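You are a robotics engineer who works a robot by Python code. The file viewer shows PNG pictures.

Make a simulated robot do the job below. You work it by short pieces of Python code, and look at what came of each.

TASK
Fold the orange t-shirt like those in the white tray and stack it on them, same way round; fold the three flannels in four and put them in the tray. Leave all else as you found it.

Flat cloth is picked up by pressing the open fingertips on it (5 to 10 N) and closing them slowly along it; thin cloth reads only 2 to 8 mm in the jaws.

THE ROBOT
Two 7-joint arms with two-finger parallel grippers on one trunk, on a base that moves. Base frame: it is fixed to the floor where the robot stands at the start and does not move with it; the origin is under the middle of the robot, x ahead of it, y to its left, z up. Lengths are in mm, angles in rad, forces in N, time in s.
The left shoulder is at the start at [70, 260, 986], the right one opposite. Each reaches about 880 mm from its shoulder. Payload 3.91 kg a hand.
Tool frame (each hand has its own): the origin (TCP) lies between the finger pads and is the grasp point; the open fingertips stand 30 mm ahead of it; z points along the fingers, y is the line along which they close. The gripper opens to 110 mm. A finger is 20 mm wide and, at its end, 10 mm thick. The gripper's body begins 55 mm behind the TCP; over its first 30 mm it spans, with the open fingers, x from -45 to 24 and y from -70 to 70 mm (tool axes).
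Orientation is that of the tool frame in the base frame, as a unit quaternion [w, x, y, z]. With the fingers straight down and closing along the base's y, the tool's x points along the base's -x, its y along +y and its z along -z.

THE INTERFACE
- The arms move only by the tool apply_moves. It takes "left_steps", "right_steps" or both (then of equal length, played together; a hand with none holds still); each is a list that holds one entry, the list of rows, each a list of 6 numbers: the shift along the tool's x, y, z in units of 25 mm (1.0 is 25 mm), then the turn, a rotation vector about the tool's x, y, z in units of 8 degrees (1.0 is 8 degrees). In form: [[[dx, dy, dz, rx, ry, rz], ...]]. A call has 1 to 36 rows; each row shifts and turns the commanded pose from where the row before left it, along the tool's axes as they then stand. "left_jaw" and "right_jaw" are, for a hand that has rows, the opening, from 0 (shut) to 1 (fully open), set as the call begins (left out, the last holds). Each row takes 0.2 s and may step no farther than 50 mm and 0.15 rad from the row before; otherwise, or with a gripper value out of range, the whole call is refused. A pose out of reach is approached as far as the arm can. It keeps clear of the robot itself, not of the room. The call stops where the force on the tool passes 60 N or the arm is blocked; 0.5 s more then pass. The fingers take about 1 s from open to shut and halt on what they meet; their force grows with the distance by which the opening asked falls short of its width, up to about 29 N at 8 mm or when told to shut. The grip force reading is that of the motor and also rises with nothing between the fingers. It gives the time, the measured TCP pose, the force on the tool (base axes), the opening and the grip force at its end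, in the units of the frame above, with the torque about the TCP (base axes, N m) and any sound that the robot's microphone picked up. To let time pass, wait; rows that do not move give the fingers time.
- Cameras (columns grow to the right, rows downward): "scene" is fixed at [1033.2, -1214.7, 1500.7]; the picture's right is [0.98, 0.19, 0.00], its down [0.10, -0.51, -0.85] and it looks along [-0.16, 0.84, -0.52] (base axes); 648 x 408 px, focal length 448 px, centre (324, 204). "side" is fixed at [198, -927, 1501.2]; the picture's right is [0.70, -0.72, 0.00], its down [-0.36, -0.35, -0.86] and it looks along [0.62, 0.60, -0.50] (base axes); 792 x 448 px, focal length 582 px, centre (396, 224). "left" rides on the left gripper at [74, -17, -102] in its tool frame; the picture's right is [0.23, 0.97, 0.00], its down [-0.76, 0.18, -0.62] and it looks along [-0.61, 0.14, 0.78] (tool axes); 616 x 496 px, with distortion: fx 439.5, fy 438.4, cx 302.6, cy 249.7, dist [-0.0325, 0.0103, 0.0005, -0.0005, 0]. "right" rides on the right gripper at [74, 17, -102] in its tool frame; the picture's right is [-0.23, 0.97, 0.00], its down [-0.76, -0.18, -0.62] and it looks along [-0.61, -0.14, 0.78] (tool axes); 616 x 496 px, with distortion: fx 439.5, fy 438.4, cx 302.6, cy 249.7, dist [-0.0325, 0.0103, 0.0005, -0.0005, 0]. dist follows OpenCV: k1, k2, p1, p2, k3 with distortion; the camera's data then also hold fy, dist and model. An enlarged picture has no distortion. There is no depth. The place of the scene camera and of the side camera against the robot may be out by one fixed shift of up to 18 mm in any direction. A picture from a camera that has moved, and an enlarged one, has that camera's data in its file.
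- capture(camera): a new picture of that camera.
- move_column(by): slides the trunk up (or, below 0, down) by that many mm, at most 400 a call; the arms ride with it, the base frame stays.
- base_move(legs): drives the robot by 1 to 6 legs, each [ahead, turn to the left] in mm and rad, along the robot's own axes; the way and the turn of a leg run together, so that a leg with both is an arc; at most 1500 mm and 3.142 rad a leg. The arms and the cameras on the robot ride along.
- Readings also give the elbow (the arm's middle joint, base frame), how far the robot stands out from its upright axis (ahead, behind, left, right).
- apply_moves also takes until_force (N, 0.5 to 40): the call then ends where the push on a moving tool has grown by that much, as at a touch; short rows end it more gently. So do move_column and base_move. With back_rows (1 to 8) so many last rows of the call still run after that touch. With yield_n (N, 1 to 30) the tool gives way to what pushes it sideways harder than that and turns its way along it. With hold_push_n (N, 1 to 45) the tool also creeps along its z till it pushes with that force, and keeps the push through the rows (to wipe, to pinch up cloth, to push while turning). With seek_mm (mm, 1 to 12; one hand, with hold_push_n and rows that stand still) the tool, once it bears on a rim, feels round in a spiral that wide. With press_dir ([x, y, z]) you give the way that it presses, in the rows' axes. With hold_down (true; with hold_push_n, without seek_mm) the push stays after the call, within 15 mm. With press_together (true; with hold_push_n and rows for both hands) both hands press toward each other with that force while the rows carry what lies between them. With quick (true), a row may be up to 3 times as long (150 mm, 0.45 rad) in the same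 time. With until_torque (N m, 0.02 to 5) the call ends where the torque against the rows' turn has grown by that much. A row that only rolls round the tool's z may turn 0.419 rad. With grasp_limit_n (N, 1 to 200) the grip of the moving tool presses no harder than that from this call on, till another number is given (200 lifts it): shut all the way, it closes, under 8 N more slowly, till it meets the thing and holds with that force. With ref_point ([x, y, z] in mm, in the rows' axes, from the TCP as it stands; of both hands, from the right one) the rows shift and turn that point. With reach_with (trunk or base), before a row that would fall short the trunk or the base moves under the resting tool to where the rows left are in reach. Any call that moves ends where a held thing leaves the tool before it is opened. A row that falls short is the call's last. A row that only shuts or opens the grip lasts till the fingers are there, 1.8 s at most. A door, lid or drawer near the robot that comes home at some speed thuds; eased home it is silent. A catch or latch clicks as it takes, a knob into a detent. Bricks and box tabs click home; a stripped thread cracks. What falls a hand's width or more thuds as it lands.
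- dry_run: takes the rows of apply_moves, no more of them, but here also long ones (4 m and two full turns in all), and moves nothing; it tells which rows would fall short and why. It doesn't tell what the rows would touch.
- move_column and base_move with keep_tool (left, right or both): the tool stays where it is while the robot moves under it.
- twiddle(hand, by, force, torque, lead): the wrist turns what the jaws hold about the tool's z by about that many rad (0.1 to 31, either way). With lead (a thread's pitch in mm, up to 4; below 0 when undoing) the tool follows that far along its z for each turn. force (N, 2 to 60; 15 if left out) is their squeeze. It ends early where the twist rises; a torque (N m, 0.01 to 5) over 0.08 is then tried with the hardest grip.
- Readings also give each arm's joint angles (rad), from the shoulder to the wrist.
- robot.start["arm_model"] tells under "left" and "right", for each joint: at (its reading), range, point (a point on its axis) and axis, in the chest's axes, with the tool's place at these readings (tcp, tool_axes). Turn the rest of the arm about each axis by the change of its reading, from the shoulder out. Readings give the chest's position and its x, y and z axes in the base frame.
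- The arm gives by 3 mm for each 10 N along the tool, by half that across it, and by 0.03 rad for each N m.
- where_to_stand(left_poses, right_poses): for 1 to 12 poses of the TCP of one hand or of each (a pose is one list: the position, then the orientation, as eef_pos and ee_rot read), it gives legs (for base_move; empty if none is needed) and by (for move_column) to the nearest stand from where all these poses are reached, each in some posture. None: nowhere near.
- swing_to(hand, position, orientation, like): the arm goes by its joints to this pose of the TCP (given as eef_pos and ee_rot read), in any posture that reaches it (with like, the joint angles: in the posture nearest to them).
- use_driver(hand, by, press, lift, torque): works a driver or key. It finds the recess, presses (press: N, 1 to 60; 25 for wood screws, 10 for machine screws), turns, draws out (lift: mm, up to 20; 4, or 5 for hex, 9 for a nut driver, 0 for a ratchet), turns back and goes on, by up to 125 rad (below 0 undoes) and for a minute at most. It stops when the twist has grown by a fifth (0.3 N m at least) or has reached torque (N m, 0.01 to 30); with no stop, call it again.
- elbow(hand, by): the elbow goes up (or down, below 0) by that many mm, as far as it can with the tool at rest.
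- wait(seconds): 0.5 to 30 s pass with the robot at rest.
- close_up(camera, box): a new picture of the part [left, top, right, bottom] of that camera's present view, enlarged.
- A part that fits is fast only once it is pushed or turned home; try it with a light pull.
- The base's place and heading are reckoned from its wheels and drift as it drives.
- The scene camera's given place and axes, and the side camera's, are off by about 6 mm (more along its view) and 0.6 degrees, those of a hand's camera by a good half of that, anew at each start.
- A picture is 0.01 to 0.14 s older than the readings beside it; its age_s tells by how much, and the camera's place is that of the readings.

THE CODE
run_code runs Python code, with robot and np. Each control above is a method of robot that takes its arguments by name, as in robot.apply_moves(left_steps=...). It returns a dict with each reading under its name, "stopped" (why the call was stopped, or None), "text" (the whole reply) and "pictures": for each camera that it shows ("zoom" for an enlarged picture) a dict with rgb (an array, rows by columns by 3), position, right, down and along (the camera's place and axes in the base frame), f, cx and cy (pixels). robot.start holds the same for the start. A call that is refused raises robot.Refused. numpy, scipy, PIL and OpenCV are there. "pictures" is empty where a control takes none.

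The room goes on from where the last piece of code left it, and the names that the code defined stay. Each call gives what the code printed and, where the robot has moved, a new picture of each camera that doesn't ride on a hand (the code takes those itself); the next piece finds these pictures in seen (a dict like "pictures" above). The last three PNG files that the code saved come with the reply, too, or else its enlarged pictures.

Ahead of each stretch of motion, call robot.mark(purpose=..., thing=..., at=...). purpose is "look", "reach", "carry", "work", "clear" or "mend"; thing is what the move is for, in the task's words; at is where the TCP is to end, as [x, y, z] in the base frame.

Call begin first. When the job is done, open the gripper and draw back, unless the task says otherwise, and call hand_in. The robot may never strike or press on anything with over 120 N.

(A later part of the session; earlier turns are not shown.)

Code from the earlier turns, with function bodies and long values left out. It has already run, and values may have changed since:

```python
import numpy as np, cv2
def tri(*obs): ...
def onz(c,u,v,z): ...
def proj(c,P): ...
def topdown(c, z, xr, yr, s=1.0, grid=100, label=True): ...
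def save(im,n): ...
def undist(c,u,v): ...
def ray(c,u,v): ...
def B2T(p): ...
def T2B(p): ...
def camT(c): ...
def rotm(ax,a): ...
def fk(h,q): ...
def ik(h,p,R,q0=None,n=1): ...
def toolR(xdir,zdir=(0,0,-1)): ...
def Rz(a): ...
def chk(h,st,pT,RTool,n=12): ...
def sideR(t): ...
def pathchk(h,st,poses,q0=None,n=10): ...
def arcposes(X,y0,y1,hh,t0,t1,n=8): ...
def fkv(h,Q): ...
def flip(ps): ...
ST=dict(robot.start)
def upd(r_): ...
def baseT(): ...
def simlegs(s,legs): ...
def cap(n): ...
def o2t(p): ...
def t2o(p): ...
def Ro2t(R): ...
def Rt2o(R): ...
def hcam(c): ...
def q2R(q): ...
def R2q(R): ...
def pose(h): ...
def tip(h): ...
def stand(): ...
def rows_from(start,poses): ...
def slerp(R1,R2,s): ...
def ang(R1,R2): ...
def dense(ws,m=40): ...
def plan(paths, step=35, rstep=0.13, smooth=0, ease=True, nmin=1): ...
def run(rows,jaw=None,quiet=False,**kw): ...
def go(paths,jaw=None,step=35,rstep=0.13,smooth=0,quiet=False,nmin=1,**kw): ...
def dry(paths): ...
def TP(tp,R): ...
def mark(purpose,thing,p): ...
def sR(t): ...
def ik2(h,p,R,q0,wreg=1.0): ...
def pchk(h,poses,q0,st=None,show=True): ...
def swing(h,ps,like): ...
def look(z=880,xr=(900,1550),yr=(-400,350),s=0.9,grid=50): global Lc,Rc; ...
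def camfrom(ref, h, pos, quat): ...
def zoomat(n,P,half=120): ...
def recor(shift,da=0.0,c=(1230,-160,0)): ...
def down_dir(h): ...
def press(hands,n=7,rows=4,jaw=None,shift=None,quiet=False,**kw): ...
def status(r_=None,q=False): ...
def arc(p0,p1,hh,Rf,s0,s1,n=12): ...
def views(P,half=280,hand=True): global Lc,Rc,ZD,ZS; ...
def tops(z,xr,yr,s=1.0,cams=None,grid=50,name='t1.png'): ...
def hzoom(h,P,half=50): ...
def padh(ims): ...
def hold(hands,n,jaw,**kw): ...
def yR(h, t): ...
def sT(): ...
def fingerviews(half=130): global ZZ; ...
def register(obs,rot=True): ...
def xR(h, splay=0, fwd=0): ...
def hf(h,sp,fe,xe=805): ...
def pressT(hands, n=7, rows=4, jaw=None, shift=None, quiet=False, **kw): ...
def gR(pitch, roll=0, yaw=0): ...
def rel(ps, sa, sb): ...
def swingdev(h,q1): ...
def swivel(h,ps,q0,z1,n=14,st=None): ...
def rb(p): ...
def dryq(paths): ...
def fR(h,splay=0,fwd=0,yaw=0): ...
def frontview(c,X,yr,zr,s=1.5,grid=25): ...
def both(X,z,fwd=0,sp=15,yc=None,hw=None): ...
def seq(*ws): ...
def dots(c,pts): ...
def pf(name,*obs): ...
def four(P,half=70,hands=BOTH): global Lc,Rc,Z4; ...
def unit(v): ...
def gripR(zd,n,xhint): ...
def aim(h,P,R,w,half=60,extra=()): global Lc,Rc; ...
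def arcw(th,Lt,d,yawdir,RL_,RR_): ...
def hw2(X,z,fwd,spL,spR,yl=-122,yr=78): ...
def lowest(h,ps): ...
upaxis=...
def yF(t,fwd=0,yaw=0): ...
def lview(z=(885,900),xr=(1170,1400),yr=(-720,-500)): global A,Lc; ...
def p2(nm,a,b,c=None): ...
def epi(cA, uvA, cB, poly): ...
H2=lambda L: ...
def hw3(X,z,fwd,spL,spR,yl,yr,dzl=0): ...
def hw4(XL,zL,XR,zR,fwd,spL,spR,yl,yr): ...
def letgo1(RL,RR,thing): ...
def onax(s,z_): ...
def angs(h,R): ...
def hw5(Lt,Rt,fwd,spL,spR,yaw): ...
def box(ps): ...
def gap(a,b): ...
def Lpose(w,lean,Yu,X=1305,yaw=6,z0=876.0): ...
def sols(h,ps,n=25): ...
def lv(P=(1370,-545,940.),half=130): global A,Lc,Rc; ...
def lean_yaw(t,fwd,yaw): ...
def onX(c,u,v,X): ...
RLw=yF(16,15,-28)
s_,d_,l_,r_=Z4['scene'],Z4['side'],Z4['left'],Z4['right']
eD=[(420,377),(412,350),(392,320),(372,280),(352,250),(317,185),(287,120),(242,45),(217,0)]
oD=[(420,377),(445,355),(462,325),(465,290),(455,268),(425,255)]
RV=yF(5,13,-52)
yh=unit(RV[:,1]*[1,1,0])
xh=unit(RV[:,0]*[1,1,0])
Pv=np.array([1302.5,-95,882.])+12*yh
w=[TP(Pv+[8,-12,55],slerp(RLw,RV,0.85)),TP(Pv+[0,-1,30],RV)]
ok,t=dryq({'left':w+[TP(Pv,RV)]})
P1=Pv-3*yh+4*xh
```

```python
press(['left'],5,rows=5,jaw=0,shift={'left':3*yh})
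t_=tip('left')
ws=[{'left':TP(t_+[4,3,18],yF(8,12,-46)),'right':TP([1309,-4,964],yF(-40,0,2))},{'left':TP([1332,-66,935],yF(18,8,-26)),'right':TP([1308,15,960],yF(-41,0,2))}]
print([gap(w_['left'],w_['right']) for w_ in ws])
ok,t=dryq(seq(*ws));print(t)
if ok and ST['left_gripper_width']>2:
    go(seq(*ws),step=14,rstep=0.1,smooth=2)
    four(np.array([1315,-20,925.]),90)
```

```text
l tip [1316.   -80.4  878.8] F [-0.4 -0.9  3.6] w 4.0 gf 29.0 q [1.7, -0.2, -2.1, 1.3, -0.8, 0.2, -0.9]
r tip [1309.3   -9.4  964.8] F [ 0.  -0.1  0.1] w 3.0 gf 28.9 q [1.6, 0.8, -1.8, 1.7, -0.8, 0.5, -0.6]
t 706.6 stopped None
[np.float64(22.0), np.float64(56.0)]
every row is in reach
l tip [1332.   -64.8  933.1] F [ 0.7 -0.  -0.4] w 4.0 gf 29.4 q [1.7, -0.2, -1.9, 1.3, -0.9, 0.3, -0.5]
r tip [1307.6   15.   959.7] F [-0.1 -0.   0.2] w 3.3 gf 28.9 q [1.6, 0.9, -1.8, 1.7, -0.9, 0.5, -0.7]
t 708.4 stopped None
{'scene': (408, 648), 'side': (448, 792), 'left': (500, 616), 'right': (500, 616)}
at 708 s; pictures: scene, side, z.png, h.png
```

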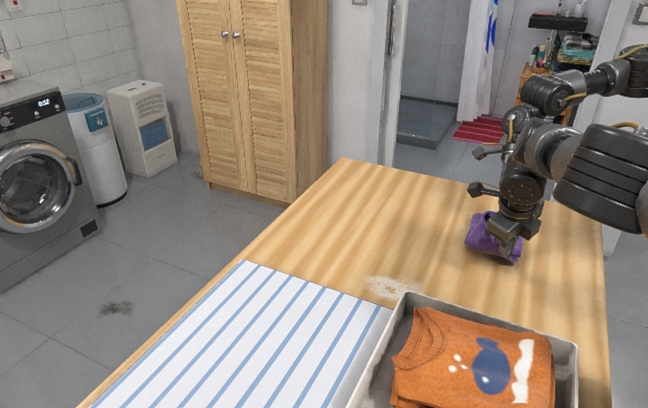

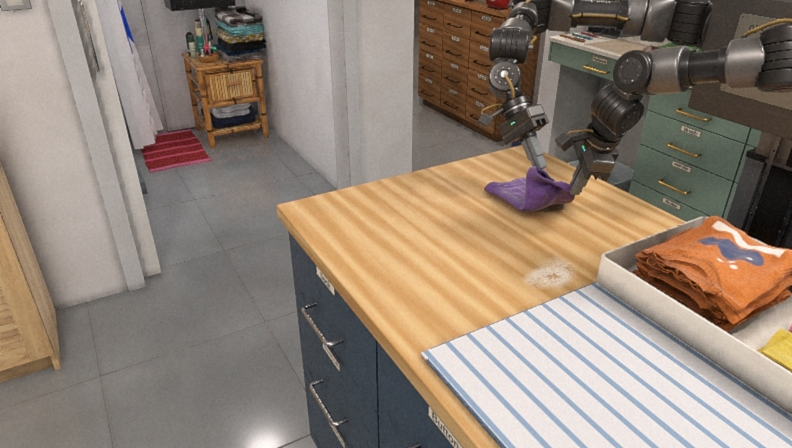

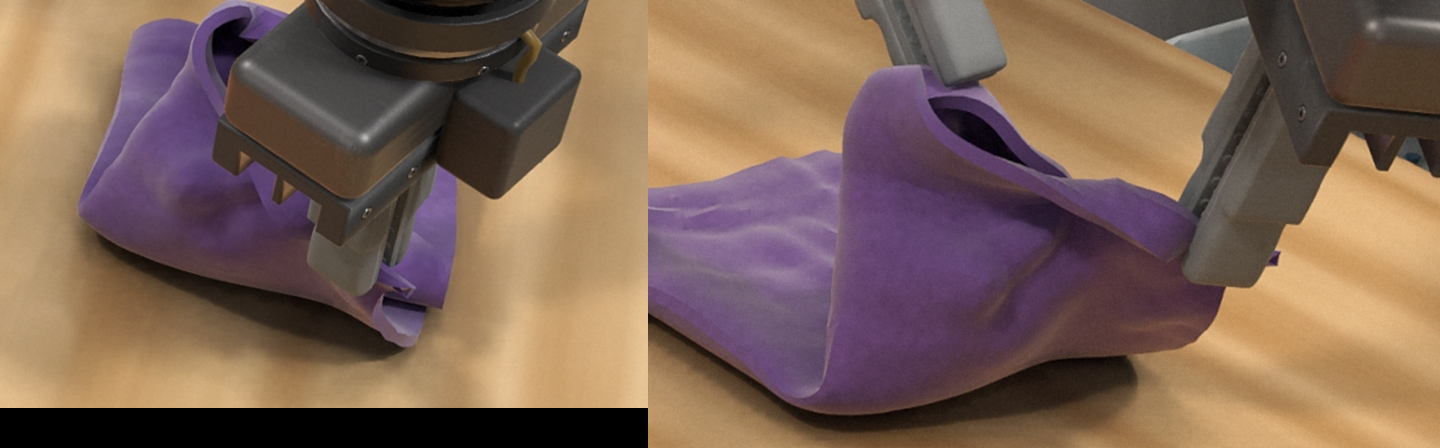

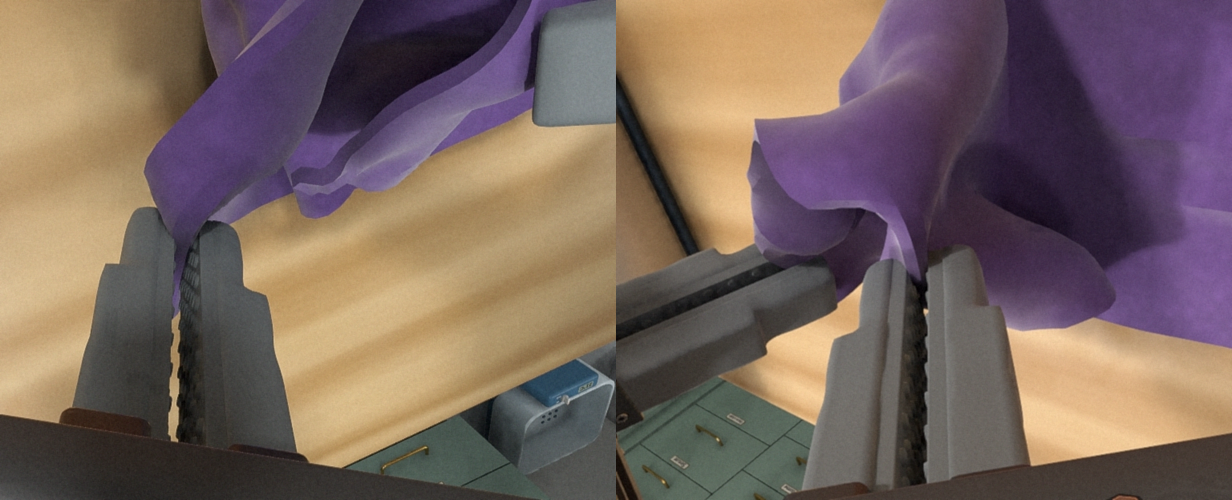

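```python
ws=[{'left':TP([1337,-30,956],yF(28,4,-12)),'right':TP([1306,48,948],yF(-43,0,2))},
    {'left':TP([1340,2,962],yF(36,1,-3)),'right':TP([1305,76,923],yF(-44,0,2))},
    {'left':TP([1340,22,958],yF(41,0,1)),'right':TP([1304,92,900],yF(-44,0,2))}]
print([gap(w_['left'],w_['right']) for w_ in ws])
ok,t=dryq(seq(*ws));print(t)
if ok:
    mark('work','purple flannel',ws[-1]['right'][0])
    go(seq(*ws),step=15,rstep=0.1,smooth=3)
    four(np.array([1305,50,910.]),100)
```

```text
[np.float64(62.0), np.float64(73.0), np.float64(81.0)]
every row is in reach
l tip [1339.9   21.8  958.2] F [ 1.1  0.7 -0.1] w 4.0 gf 29.4 q [1.5, -0.1, -1.7, 1.4, -0.7, 0.1, -0.1]
r tip [1304.6   92.4  899.9] F [ 0.5 -0.6  0.8] w 3.3 gf 28.9 q [1.5, 0.9, -1.8, 1.5, -0.8, 0.6, -0.9]
t 710.6 stopped None
{'scene': (408, 648), 'side': (448, 792), 'left': (500, 616), 'right': (500, 616)}
at 711 s; pictures: scene, side, z.png, h.png
```

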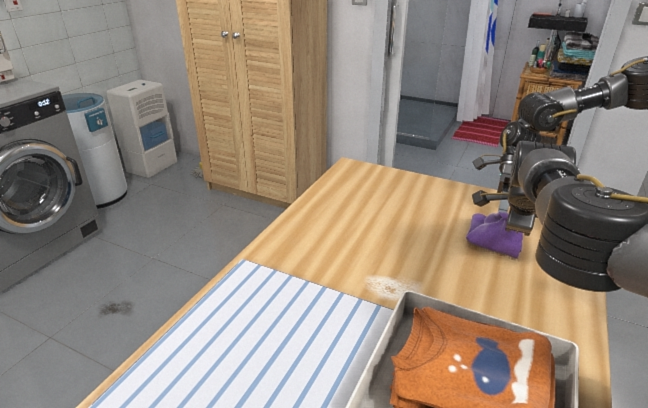

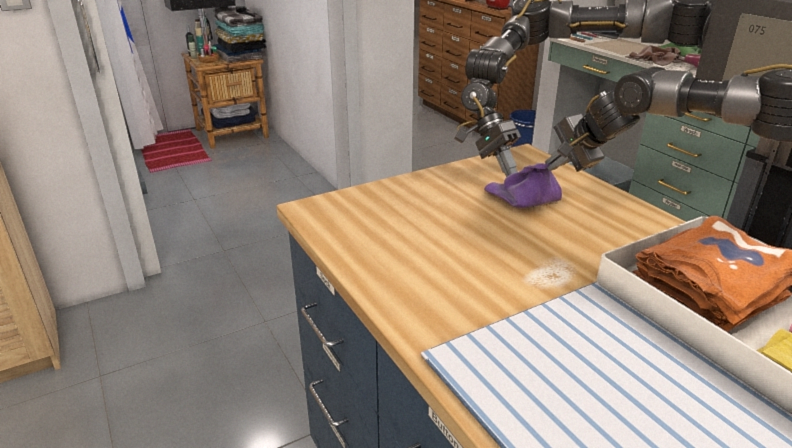

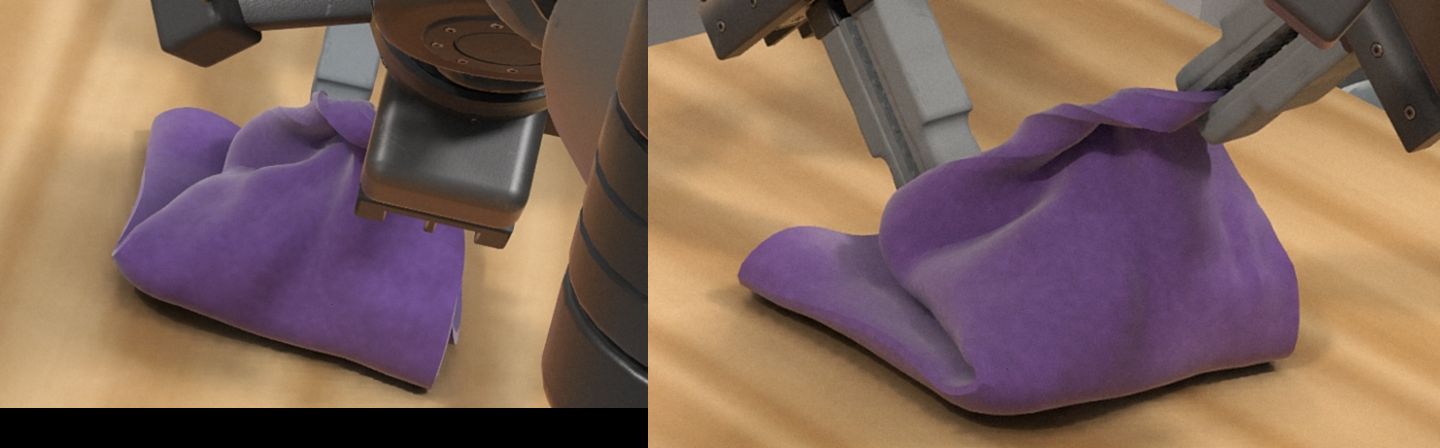

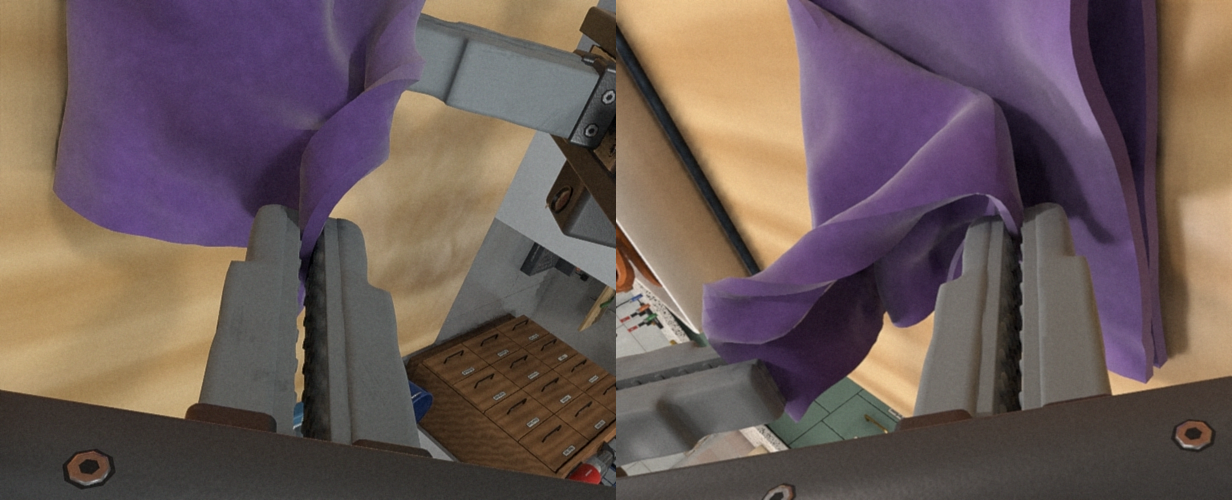

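```python
r_=Z4['right'];print([onz(r_,u,v,884).round(0) for u,v in ((535,20),(540,150),(548,350),(528,380))])
RR=yF(-44,0,2);t_=tip('right')
go(seq({'left':TP([1338,40,953],yF(43,0,2)),'right':TP(t_+[0,3,-3],RR)}),quiet=True)
mark('clear','purple flannel',TP([1300,175,935],RR)[0])
t_=tip('right')
go(seq({'left':TP([1338,42,952],yF(43,0,2)),'right':TP(t_+11*upaxis(RR),RR)}),jaw={'right':28},nmin=2,quiet=True)
t_=tip('right')
ws=[{'left':TP([1338,44,951],yF(44,0,2)),'right':TP(t_+[-1,35,2],RR)},{'left':TP([1338,45,951],yF(44,0,2)),'right':TP([1305,172,935],yF(-46,0,2))}]
ok,t=dryq(seq(*ws));print(t)
if ok:
    go(seq(*ws),step=16,smooth=2)
    four(np.array([1310,65,905.]),90)
```

```text
[array([1256.,  123.,  884.]), array([1281.,  123.,  884.]), array([1339.,  121.,  884.]), array([1355.,  113.,  884.])]
every row is in reach
l tip [1337.9   44.4  951. ] F [ 1.1 -0.2  0.7] w 4.0 gf 28.9 q [1.5, -0.1, -1.7, 1.3, -0.7, 0.1, -0.1]
r tip [1306.   171.8  935.5] F [-0.2  0.   0. ] w 28.1 gf 0.1 q [1.6, 1.0, -1.9, 1.3, -0.9, 0.9, -1.1]
t 714.0 stopped None
{'scene': (408, 648), 'side': (448, 792), 'left': (500, 616), 'right': (500, 616)}
at 714 s; pictures: scene, side, z.png, h.png
```

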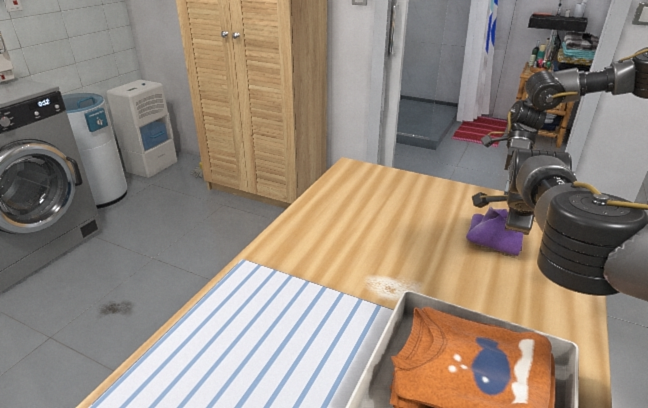

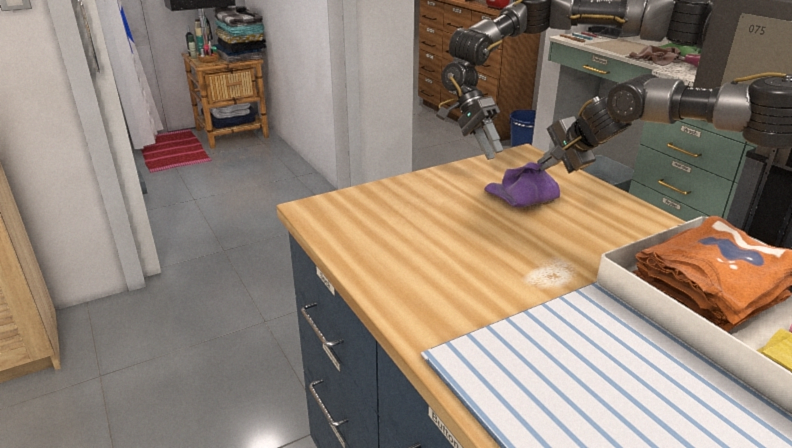

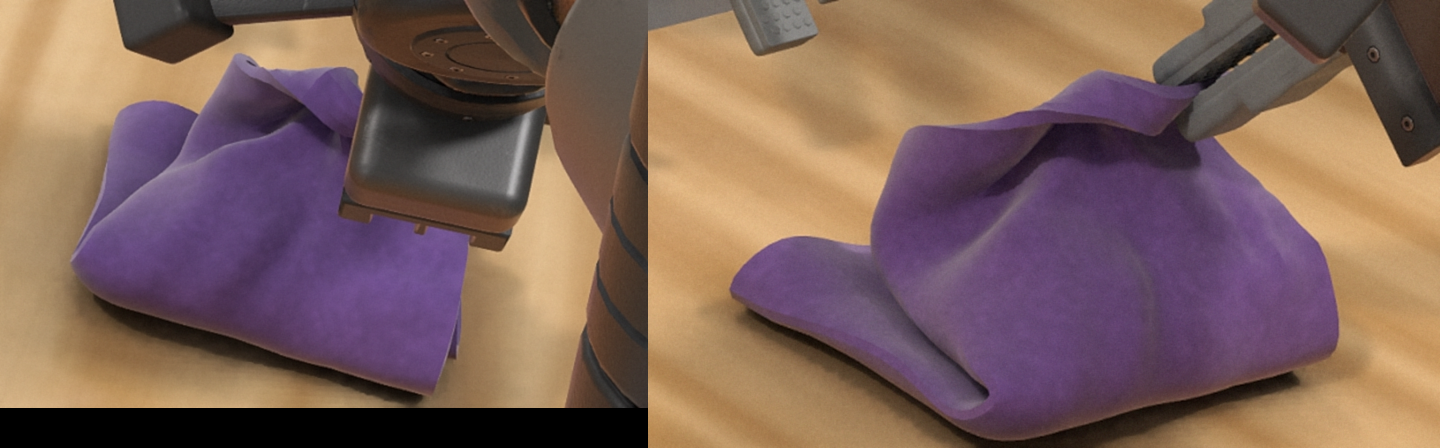

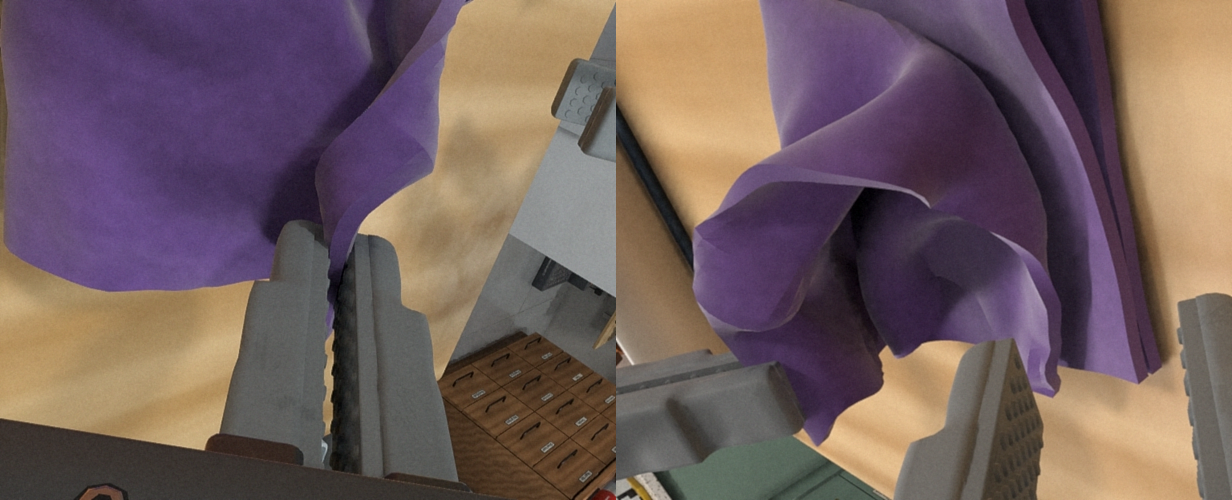

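```python
ws=[{'left':TP([1335,74,937],yF(47,0,2)),'right':TP([1300,185,945],yF(-46,0,2))},{'left':TP([1332,100,913],yF(51,0,2)),'right':TP([1295,195,950],yF(-46,0,2))}]
print([gap(w_['left'],w_['right']) for w_ in ws],lowest('left',ws[-1]['left']))
ok,t=dryq(seq(*ws));print(t)
if ok:
    mark('work','purple flannel',ws[-1]['left'][0])
    go(seq(*ws),step=14,smooth=2)
    four(np.array([1298,70,900.]),95)
```

```text
[np.float64(97.0), np.float64(91.0)] (array([1381.,   -8.,  912.]), np.float64(-34.0))
every row is in reach
l tip [1331.2  101.1  913.6] F [1.7 0.1 0.7] w 4.0 gf 28.9 q [1.4, -0.2, -1.7, 1.1, -0.5, 0.1, -0.2]
r tip [1294.7  195.5  949.6] F [ 0.  -0.1  0.1] w 28.1 gf 0.0 q [1.7, 1.0, -2.0, 1.2, -1.0, 1.0, -1.2]
t 715.6 stopped None
{'scene': (408, 648), 'side': (448, 792), 'left': (500, 616), 'right': (500, 616)}
at 716 s; pictures: scene, side, z.png, h.png
```

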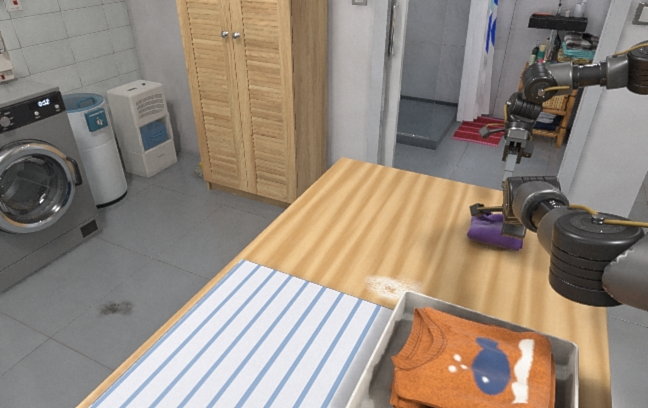

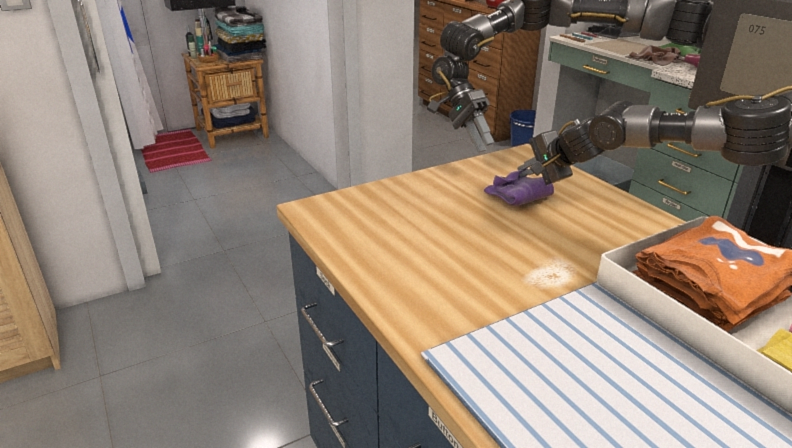

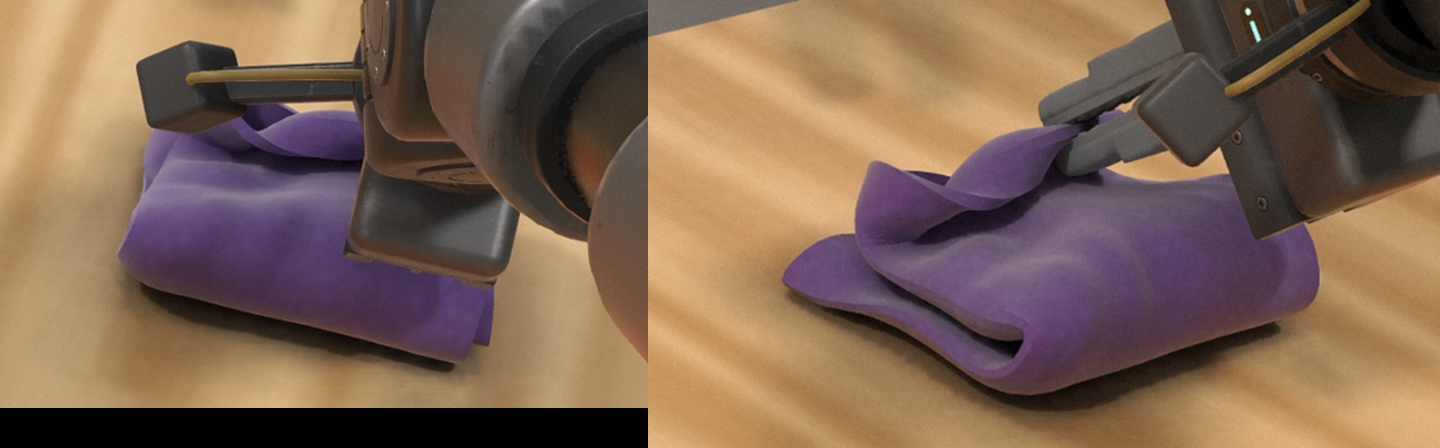

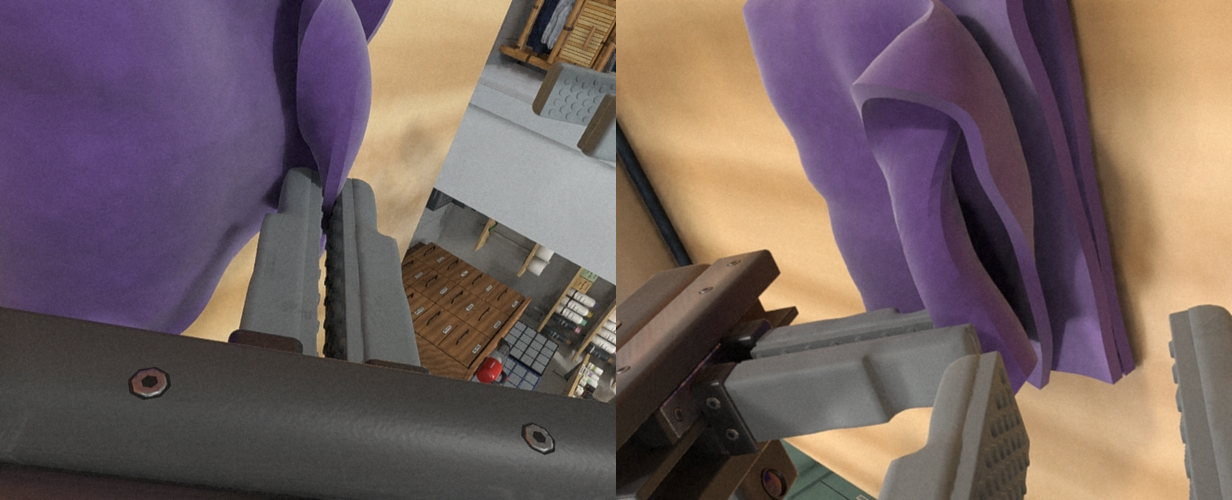

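```python
RL=yF(51,0,2);t_=tip('left')
mark('clear','purple flannel',TP([1305,0,965],yF(34,0,2))[0])
go({'left':[TP(t_+[0,-3,0]+13*upaxis(RL),RL)]},jaw=32,nmin=2,quiet=True)
t_=tip('left')
w=[TP(t_+[-2,12,3],yF(53,0,2)),TP(t_+[-4,20,22],yF(54,0,2)),TP([1315,85,980],yF(47,0,2)),TP([1305,0,965],yF(32,0,2))]
ok,t=dryq({'left':w});print(t)
if ok:
    go({'left':w},step=16,smooth=2,jaw=40)
    four(np.array([1298,60,895.]),100)
```

```text
every row is in reach
l tip [1.3045e+03 5.0000e-01 9.6480e+02] F [ 0.9 -0.1  0.5] w 40.3 gf 0.0 q [1.6, -0.2, -1.7, 1.2, -0.9, 0.2, -0.1]
r tip [1294.5  195.1  949.6] F [-0.2  0.1  0.2] w 28.1 gf 0.1 q [1.7, 1.0, -2.0, 1.2, -1.0, 1.0, -1.2]
t 719.4 stopped None
{'scene': (408, 648), 'side': (448, 792), 'left': (500, 616), 'right': (500, 616)}
at 719 s; pictures: scene, side, z.png, h.png
```

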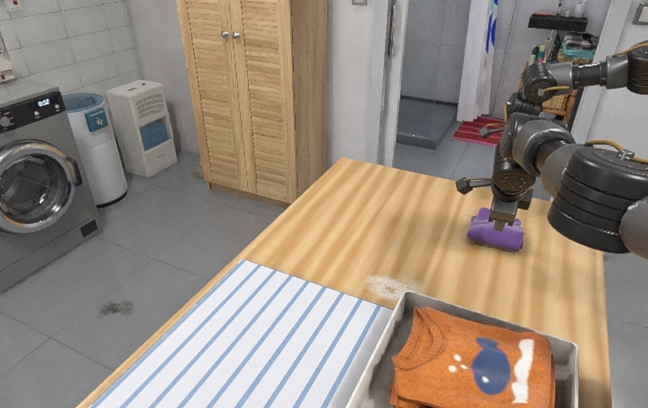

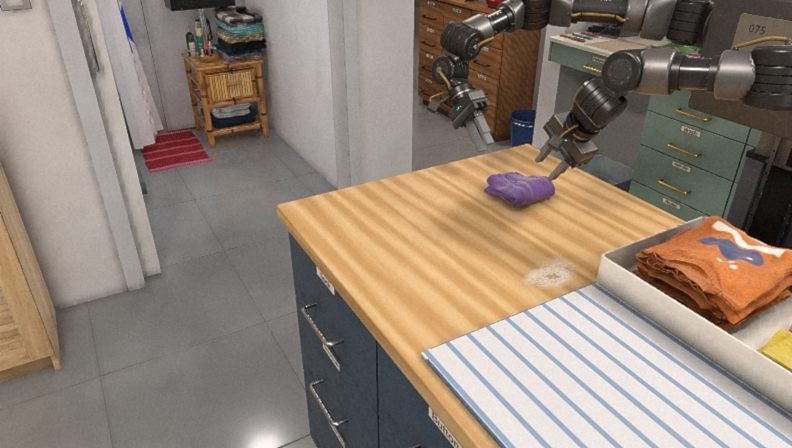

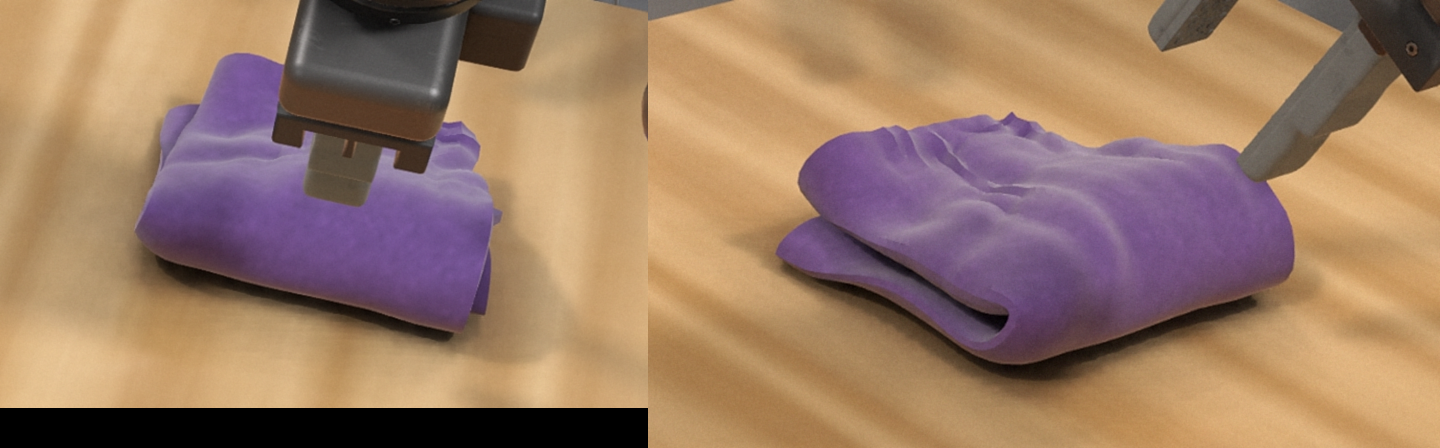

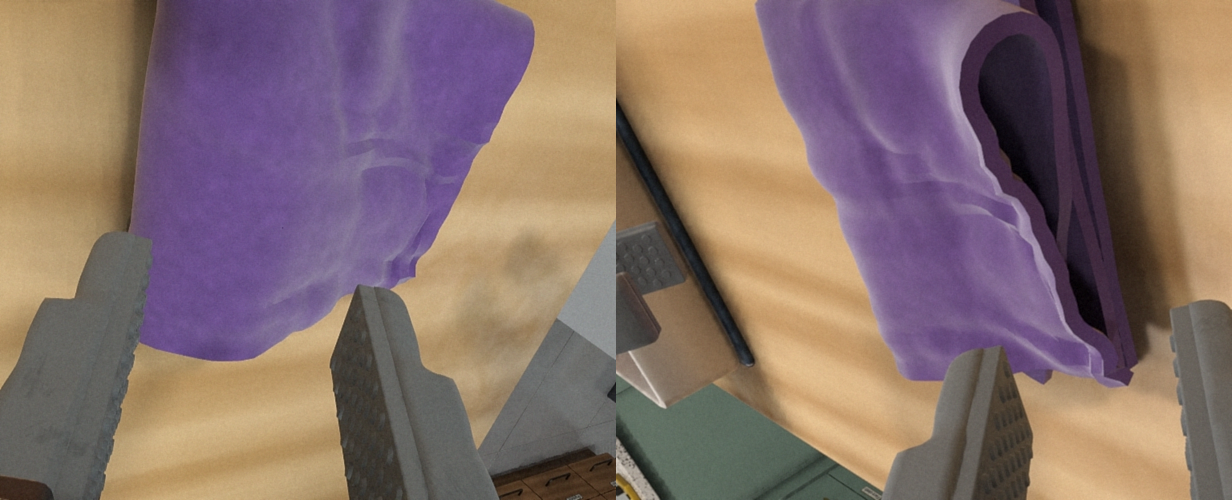

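```python
s_,d_,l_,r_=Z4['scene'],Z4['side'],Z4['left'],Z4['right']
print('spine L cam',[onz(l_,u,v,888).round(0) for u,v in ((152,10),(142,120),(132,225))])
pf('closed corner',(s_,136,232),(d_,1000-648,352))
pf('top corner',(s_,462,124),(d_,1010-648,114),(r_,1127-616,382))
pf('inner corner',(s_,502,216),(r_,1045-616,381))
pf('far crease low',(s_,168,108),(d_,777-648,253))
pf('far crease top',(s_,222,58),(d_,800-648,172))
print('spine bottom scene',[onz(s_,u,v,880).round(0) for u,v in ((180,268),(320,302),(460,331))],'inner spine',onz(s_,485,313,882).round())
c=hzoom('right',np.array([1345,95,895.]),55);A=zoomat('scene',np.array([1345,50,895.]),60)
save(padh([c['rgb'],A['rgb']]),'h.png')
```

```text
spine L cam [array([1265.,    4.,  888.]), array([1291.,    6.,  888.]), array([1321.,    8.,  888.])]
closed corner [1238.   12.  891.] [3.4, 3.4]
top corner [1342.  134.  896.] [4.5, 4.1, 2.2]
inner corner [1360.   88.  891.] [0.2, 0.2]
far crease low [1232.  114.  883.] [4.6, 4.6]
far crease top [1247.  124.  904.] [5.0, 5.0]
spine bottom scene [array([1256.,   18.,  880.]), array([1306.,   19.,  880.]), array([1354.,   23.,  880.])] inner spine [1361.   35.  882.]
at 719 s; pictures: h.png
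```

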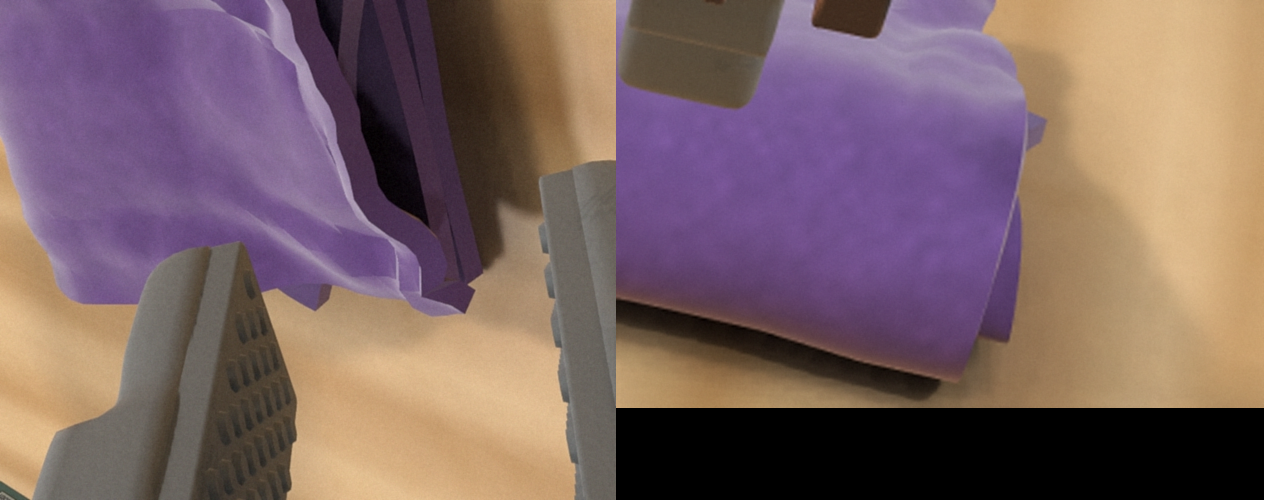

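```python
RO=fR('right',12,44,0)
w=[TP([1350,165,960],slerp(pose('right')[1],RO,0.5)),TP([1388,92,915],RO)]
lw=[TP([1303,-12,965],yF(32,0,2)),TP([1302,-20,960],yF(31,0,2))]
pchk('right',w,ST['right_joint angles']);print([gap(a,b) for a,b in zip(w,lw)],lowest('right',w[-1]),lowest('right',TP([1355,85,888],RO)))
ok,t=dryq({'right':w});print(t)
if ok:
    mark('mend','purple flannel',TP([1355,85,890],RO)[0])
    go({'right':w},jaw=16,step=22,smooth=3)
    Rc=hcam(cap('right'));c=hzoom('right',np.array([1355,70,895.]),65)
    save(padh([Rc['rgb'],c['rgb']]),'h.png')
```

```text
right [1363  183  980] 0.0 [ 1.67  1.42 -1.93  1.99 -0.56  0.22 -0.23] elbow [1690  428 1224]
right [1408   98  936] 0.0 [ 1.55  1.2  -2.12  2.45 -0.36 -0.91  0.53] elbow [1616  401 1208]
[np.float64(154.0), np.float64(96.0)] (array([1493.,  133.,  923.]), np.float64(66.0)) (array([1460.,  126.,  896.]), np.float64(59.0))
every row is in reach
l tip [1.3042e+03 3.0000e-01 9.6480e+02] F [ 0.8 -0.3  0.4] w 40.3 gf 0.1 q [1.6, -0.2, -1.7, 1.2, -0.9, 0.2, -0.1]
r tip [1387.5   91.1  914.8] F [0.  0.7 0.2] w 16.2 gf 0.0 q [1.3, 1.2, -1.8, 2.5, -0.5, -0.9, 0.6]
t 722.2 stopped None
at 722 s; pictures: scene, side, h.png
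```

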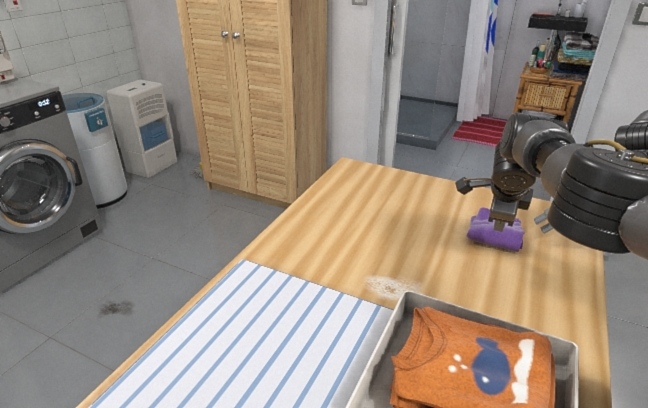

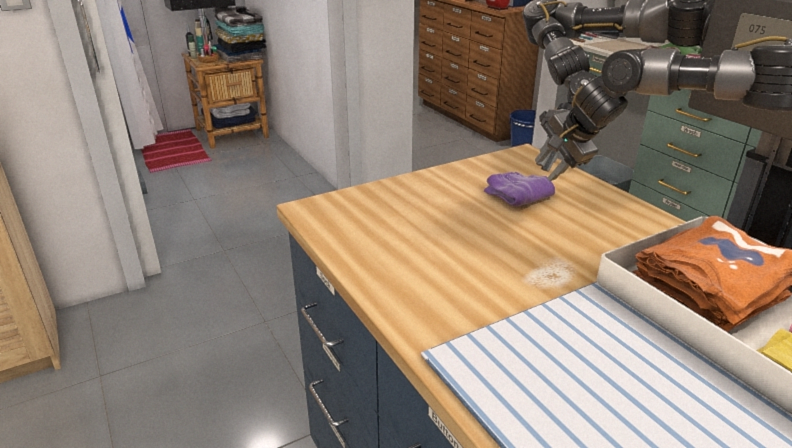

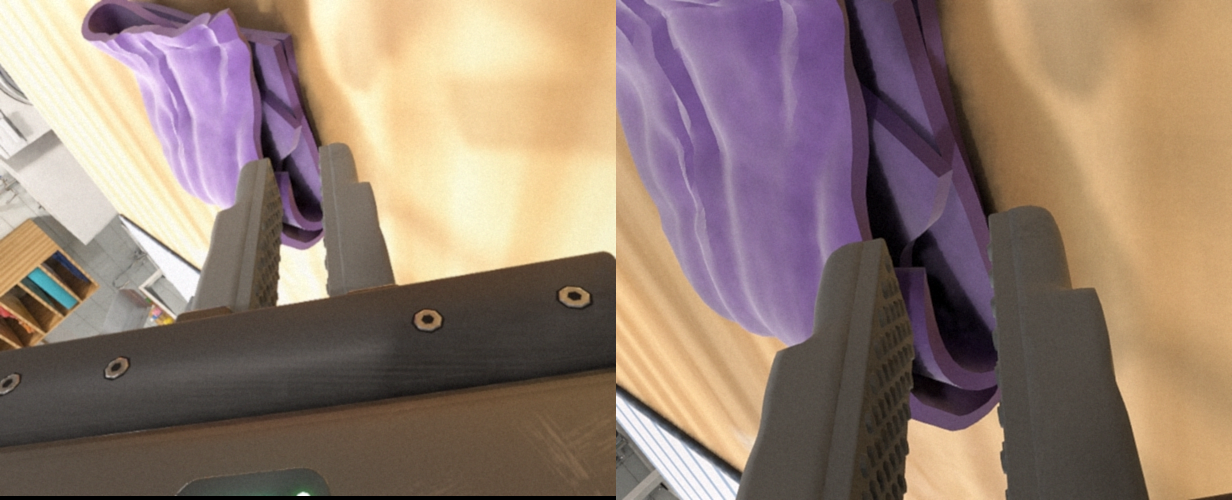

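```python
Ci=pf('inner corner',(c,948-616,172),(A,1045-616,122))
print('end edge',[onz(c,u-616,v,z).round() for u,v,z in ((868,97,889),(910,138,890))])
print('L2 edge',[onz(c,u-616,v,884).round() for u,v in ((897,5),(925,100),(960,180),(985,250))])
print('L1 edge',[onz(c,u-616,v,880).round() for u,v in ((930,5),(945,90))])
print('outer edge',[onz(c,u-616,v,z).round() for u,v,z in ((850,30,897),(855,120,899),(860,220,905))])
for fw,w_ in ((44,16),(48,14)):
    R_=fR('right',8,fw,0);Pt=np.array([Ci[0]-7,Ci[1]-2,Ci[2]-3.]);ps=TP(Pt,R_)
    print(fw,[(Pt+s*w_/2*R_[:,1]).round(1) for s in(1,-1)],[(Pt+s*(w_/2+10)*R_[:,1]).round(1) for s in(1,-1)],lowest('right',ps))
```

```text
inner corner [1361.   89.  890.] [2.1, 2.1]
end edge [array([1345.,  101.,  889.]), array([1355.,   95.,  890.])]
L2 edge [array([1355.,  118.,  884.]), array([1355.,   99.,  884.]), array([1359.,   82.,  884.]), array([1361.,   64.,  884.])]
L1 edge [array([1359.,  116.,  880.]), array([1357.,   99.,  880.])]
outer edge [array([1357.,  121.,  897.]), array([1353.,  104.,  899.]), array([1352.,   85.,  905.])]
44 [array([1359.3,   87.3,  881.6]), array([1347.8,   87.3,  892.7])] [array([1366.5,   87.3,  874.7]), array([1340.6,   87.3,  899.7])] (array([1460.,  123.,  897.]), np.float64(55.0))
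48 [array([1358.3,   87.3,  882. ]), array([1348.9,   87.3,  892.4])] [array([1365. ,   87.3,  874.5]), array([1342.2,   87.3,  899.8])] (array([1460.,  123.,  889.]), np.float64(55.0))
at 722 s; pictures: none, as the robot has not moved
```

```python
outA=[(344,378),(375,280),(398,180),(409,120),(405,88),(399,62),(388,42),(369,32),(376,10),(372,0)]
for uv in [(232,10),(238,70),(238,120),(237,170),(250,210),(254,240)]: print(epi(c,uv,A,outA))
inA=[(392,340),(402,280),(404,230),(398,195)]
for uv in [(305,270),(318,320),(340,360),(375,380)]: print('in',epi(c,uv,A,inA))
c2,im=aim('right',np.array([1350,87,890.]),fR('right',8,48,0),14,35);save(im,'h.png')
```

```text
(array([1347.,  118.,  889.]), 0.0, array([374.,  34.]))
(array([1349.,  110.,  893.]), 0.0, array([386.,  41.]))
(array([1350.,  102.,  897.]), 0.0, array([390.,  46.]))
(array([1350.,   94.,  902.]), 0.0, array([392.,  50.]))
(array([1352.,   86.,  903.]), 0.0, array([400.,  67.]))
(array([1353.,   80.,  905.]), 0.0, array([402.,  76.]))
in (array([1354.,   63.,  894.]), 2.6, array([398., 195.]))
in (array([1356.,   53.,  899.]), 0.2, array([398., 195.]))
in (array([1358.,   41.,  898.]), 0.0, array([404., 238.]))
in (array([1360.,   28.,  891.]), 0.0, array([396., 316.]))
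at 722 s; pictures: h.png
```

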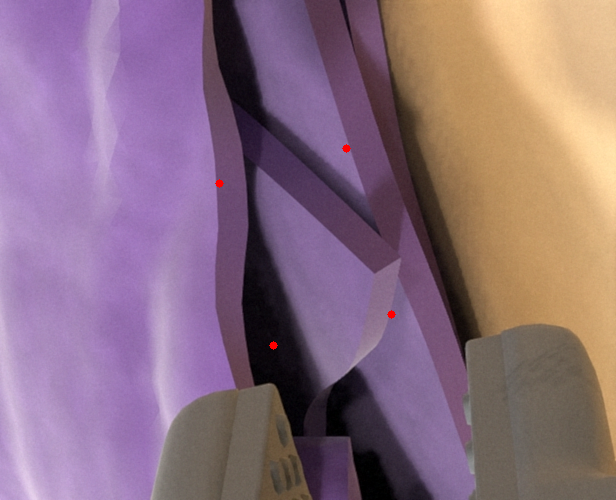

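```python
RO=fR('right',4,47,0);G=np.array([1348,85,890.5])
w=[TP(G+[24,0,4],RO),TP(G+[12,0,0],RO),TP(G,RO)]
print(lowest('right',w[-1]));ok,t=dryq({'right':w});print(t)
if ok:
    go({'right':w},jaw=13,step=7,smooth=2)
    Rc=hcam(cap('right'));c=hzoom('right',np.array([1352,85,892.]),35);A=zoomat('scene',np.array([1350,80,895.]),50)
    save(padh([c['rgb'],A['rgb']]),'h.png')
```

```text
(array([1457.,  115.,  896.]), np.float64(46.0))
every row is in reach
l tip [1.3044e+03 6.0000e-01 9.6490e+02] F [ 0.9 -0.1  0.3] w 40.3 gf 0.1 q [1.6, -0.2, -1.7, 1.2, -0.9, 0.2, -0.1]
r tip [1348.    86.1  890.1] F [0.  0.3 0.3] w 13.2 gf 0.0 q [1.3, 1.0, -1.9, 2.3, -0.6, -1.1, 0.7]
t 724.5 stopped None
at 724 s; pictures: scene, side, h.png
```

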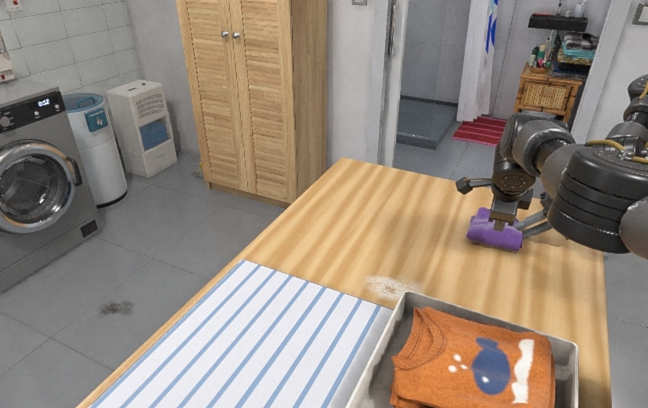

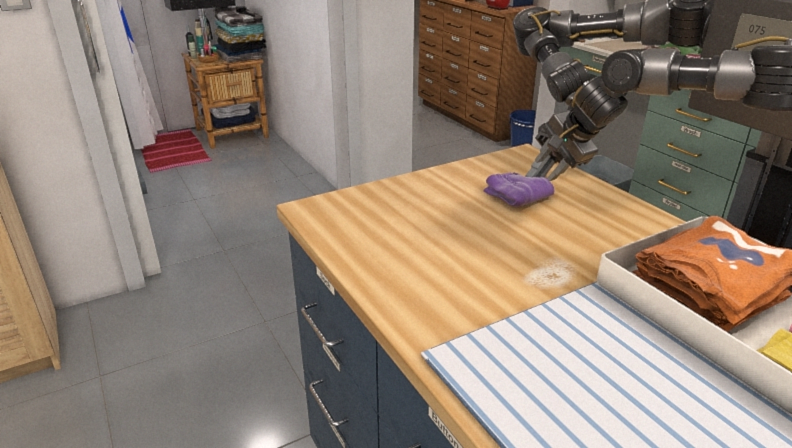

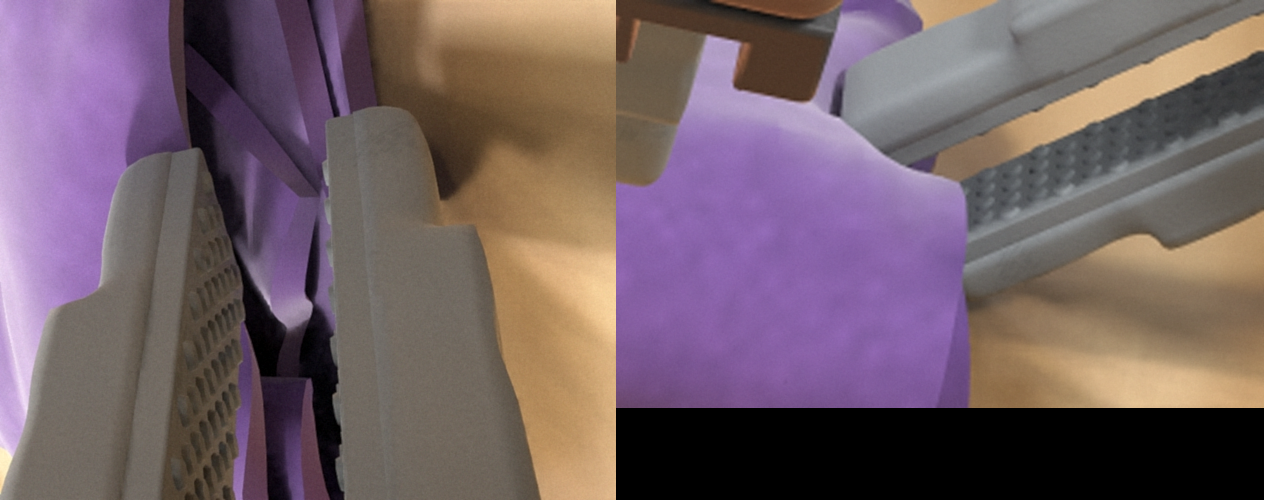

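```python
t_=tip('right');ua=upaxis(RO)
go({'right':[TP(t_-4*ua+[-1.5,0,0],RO)]},jaw=0,nmin=4)
Rc=hcam(cap('right'));c=hzoom('right',np.array([1352,85,892.]),35);A=zoomat('scene',np.array([1350,80,895.]),50)
save(padh([c['rgb'],A['rgb']]),'h.png')
```

```text
l tip [1.3045e+03 6.0000e-01 9.6500e+02] F [ 1.  -0.1  0.2] w 40.3 gf 0.1 q [1.6, -0.2, -1.7, 1.2, -0.9, 0.2, -0.1]
r tip [1349.    86.   888.2] F [-0.2  0.4  0.8] w 3.6 gf 3.6 q [1.3, 1.0, -1.9, 2.3, -0.5, -1.1, 0.7]
t 730.4 stopped None
at 730 s; pictures: scene, side, h.png
```

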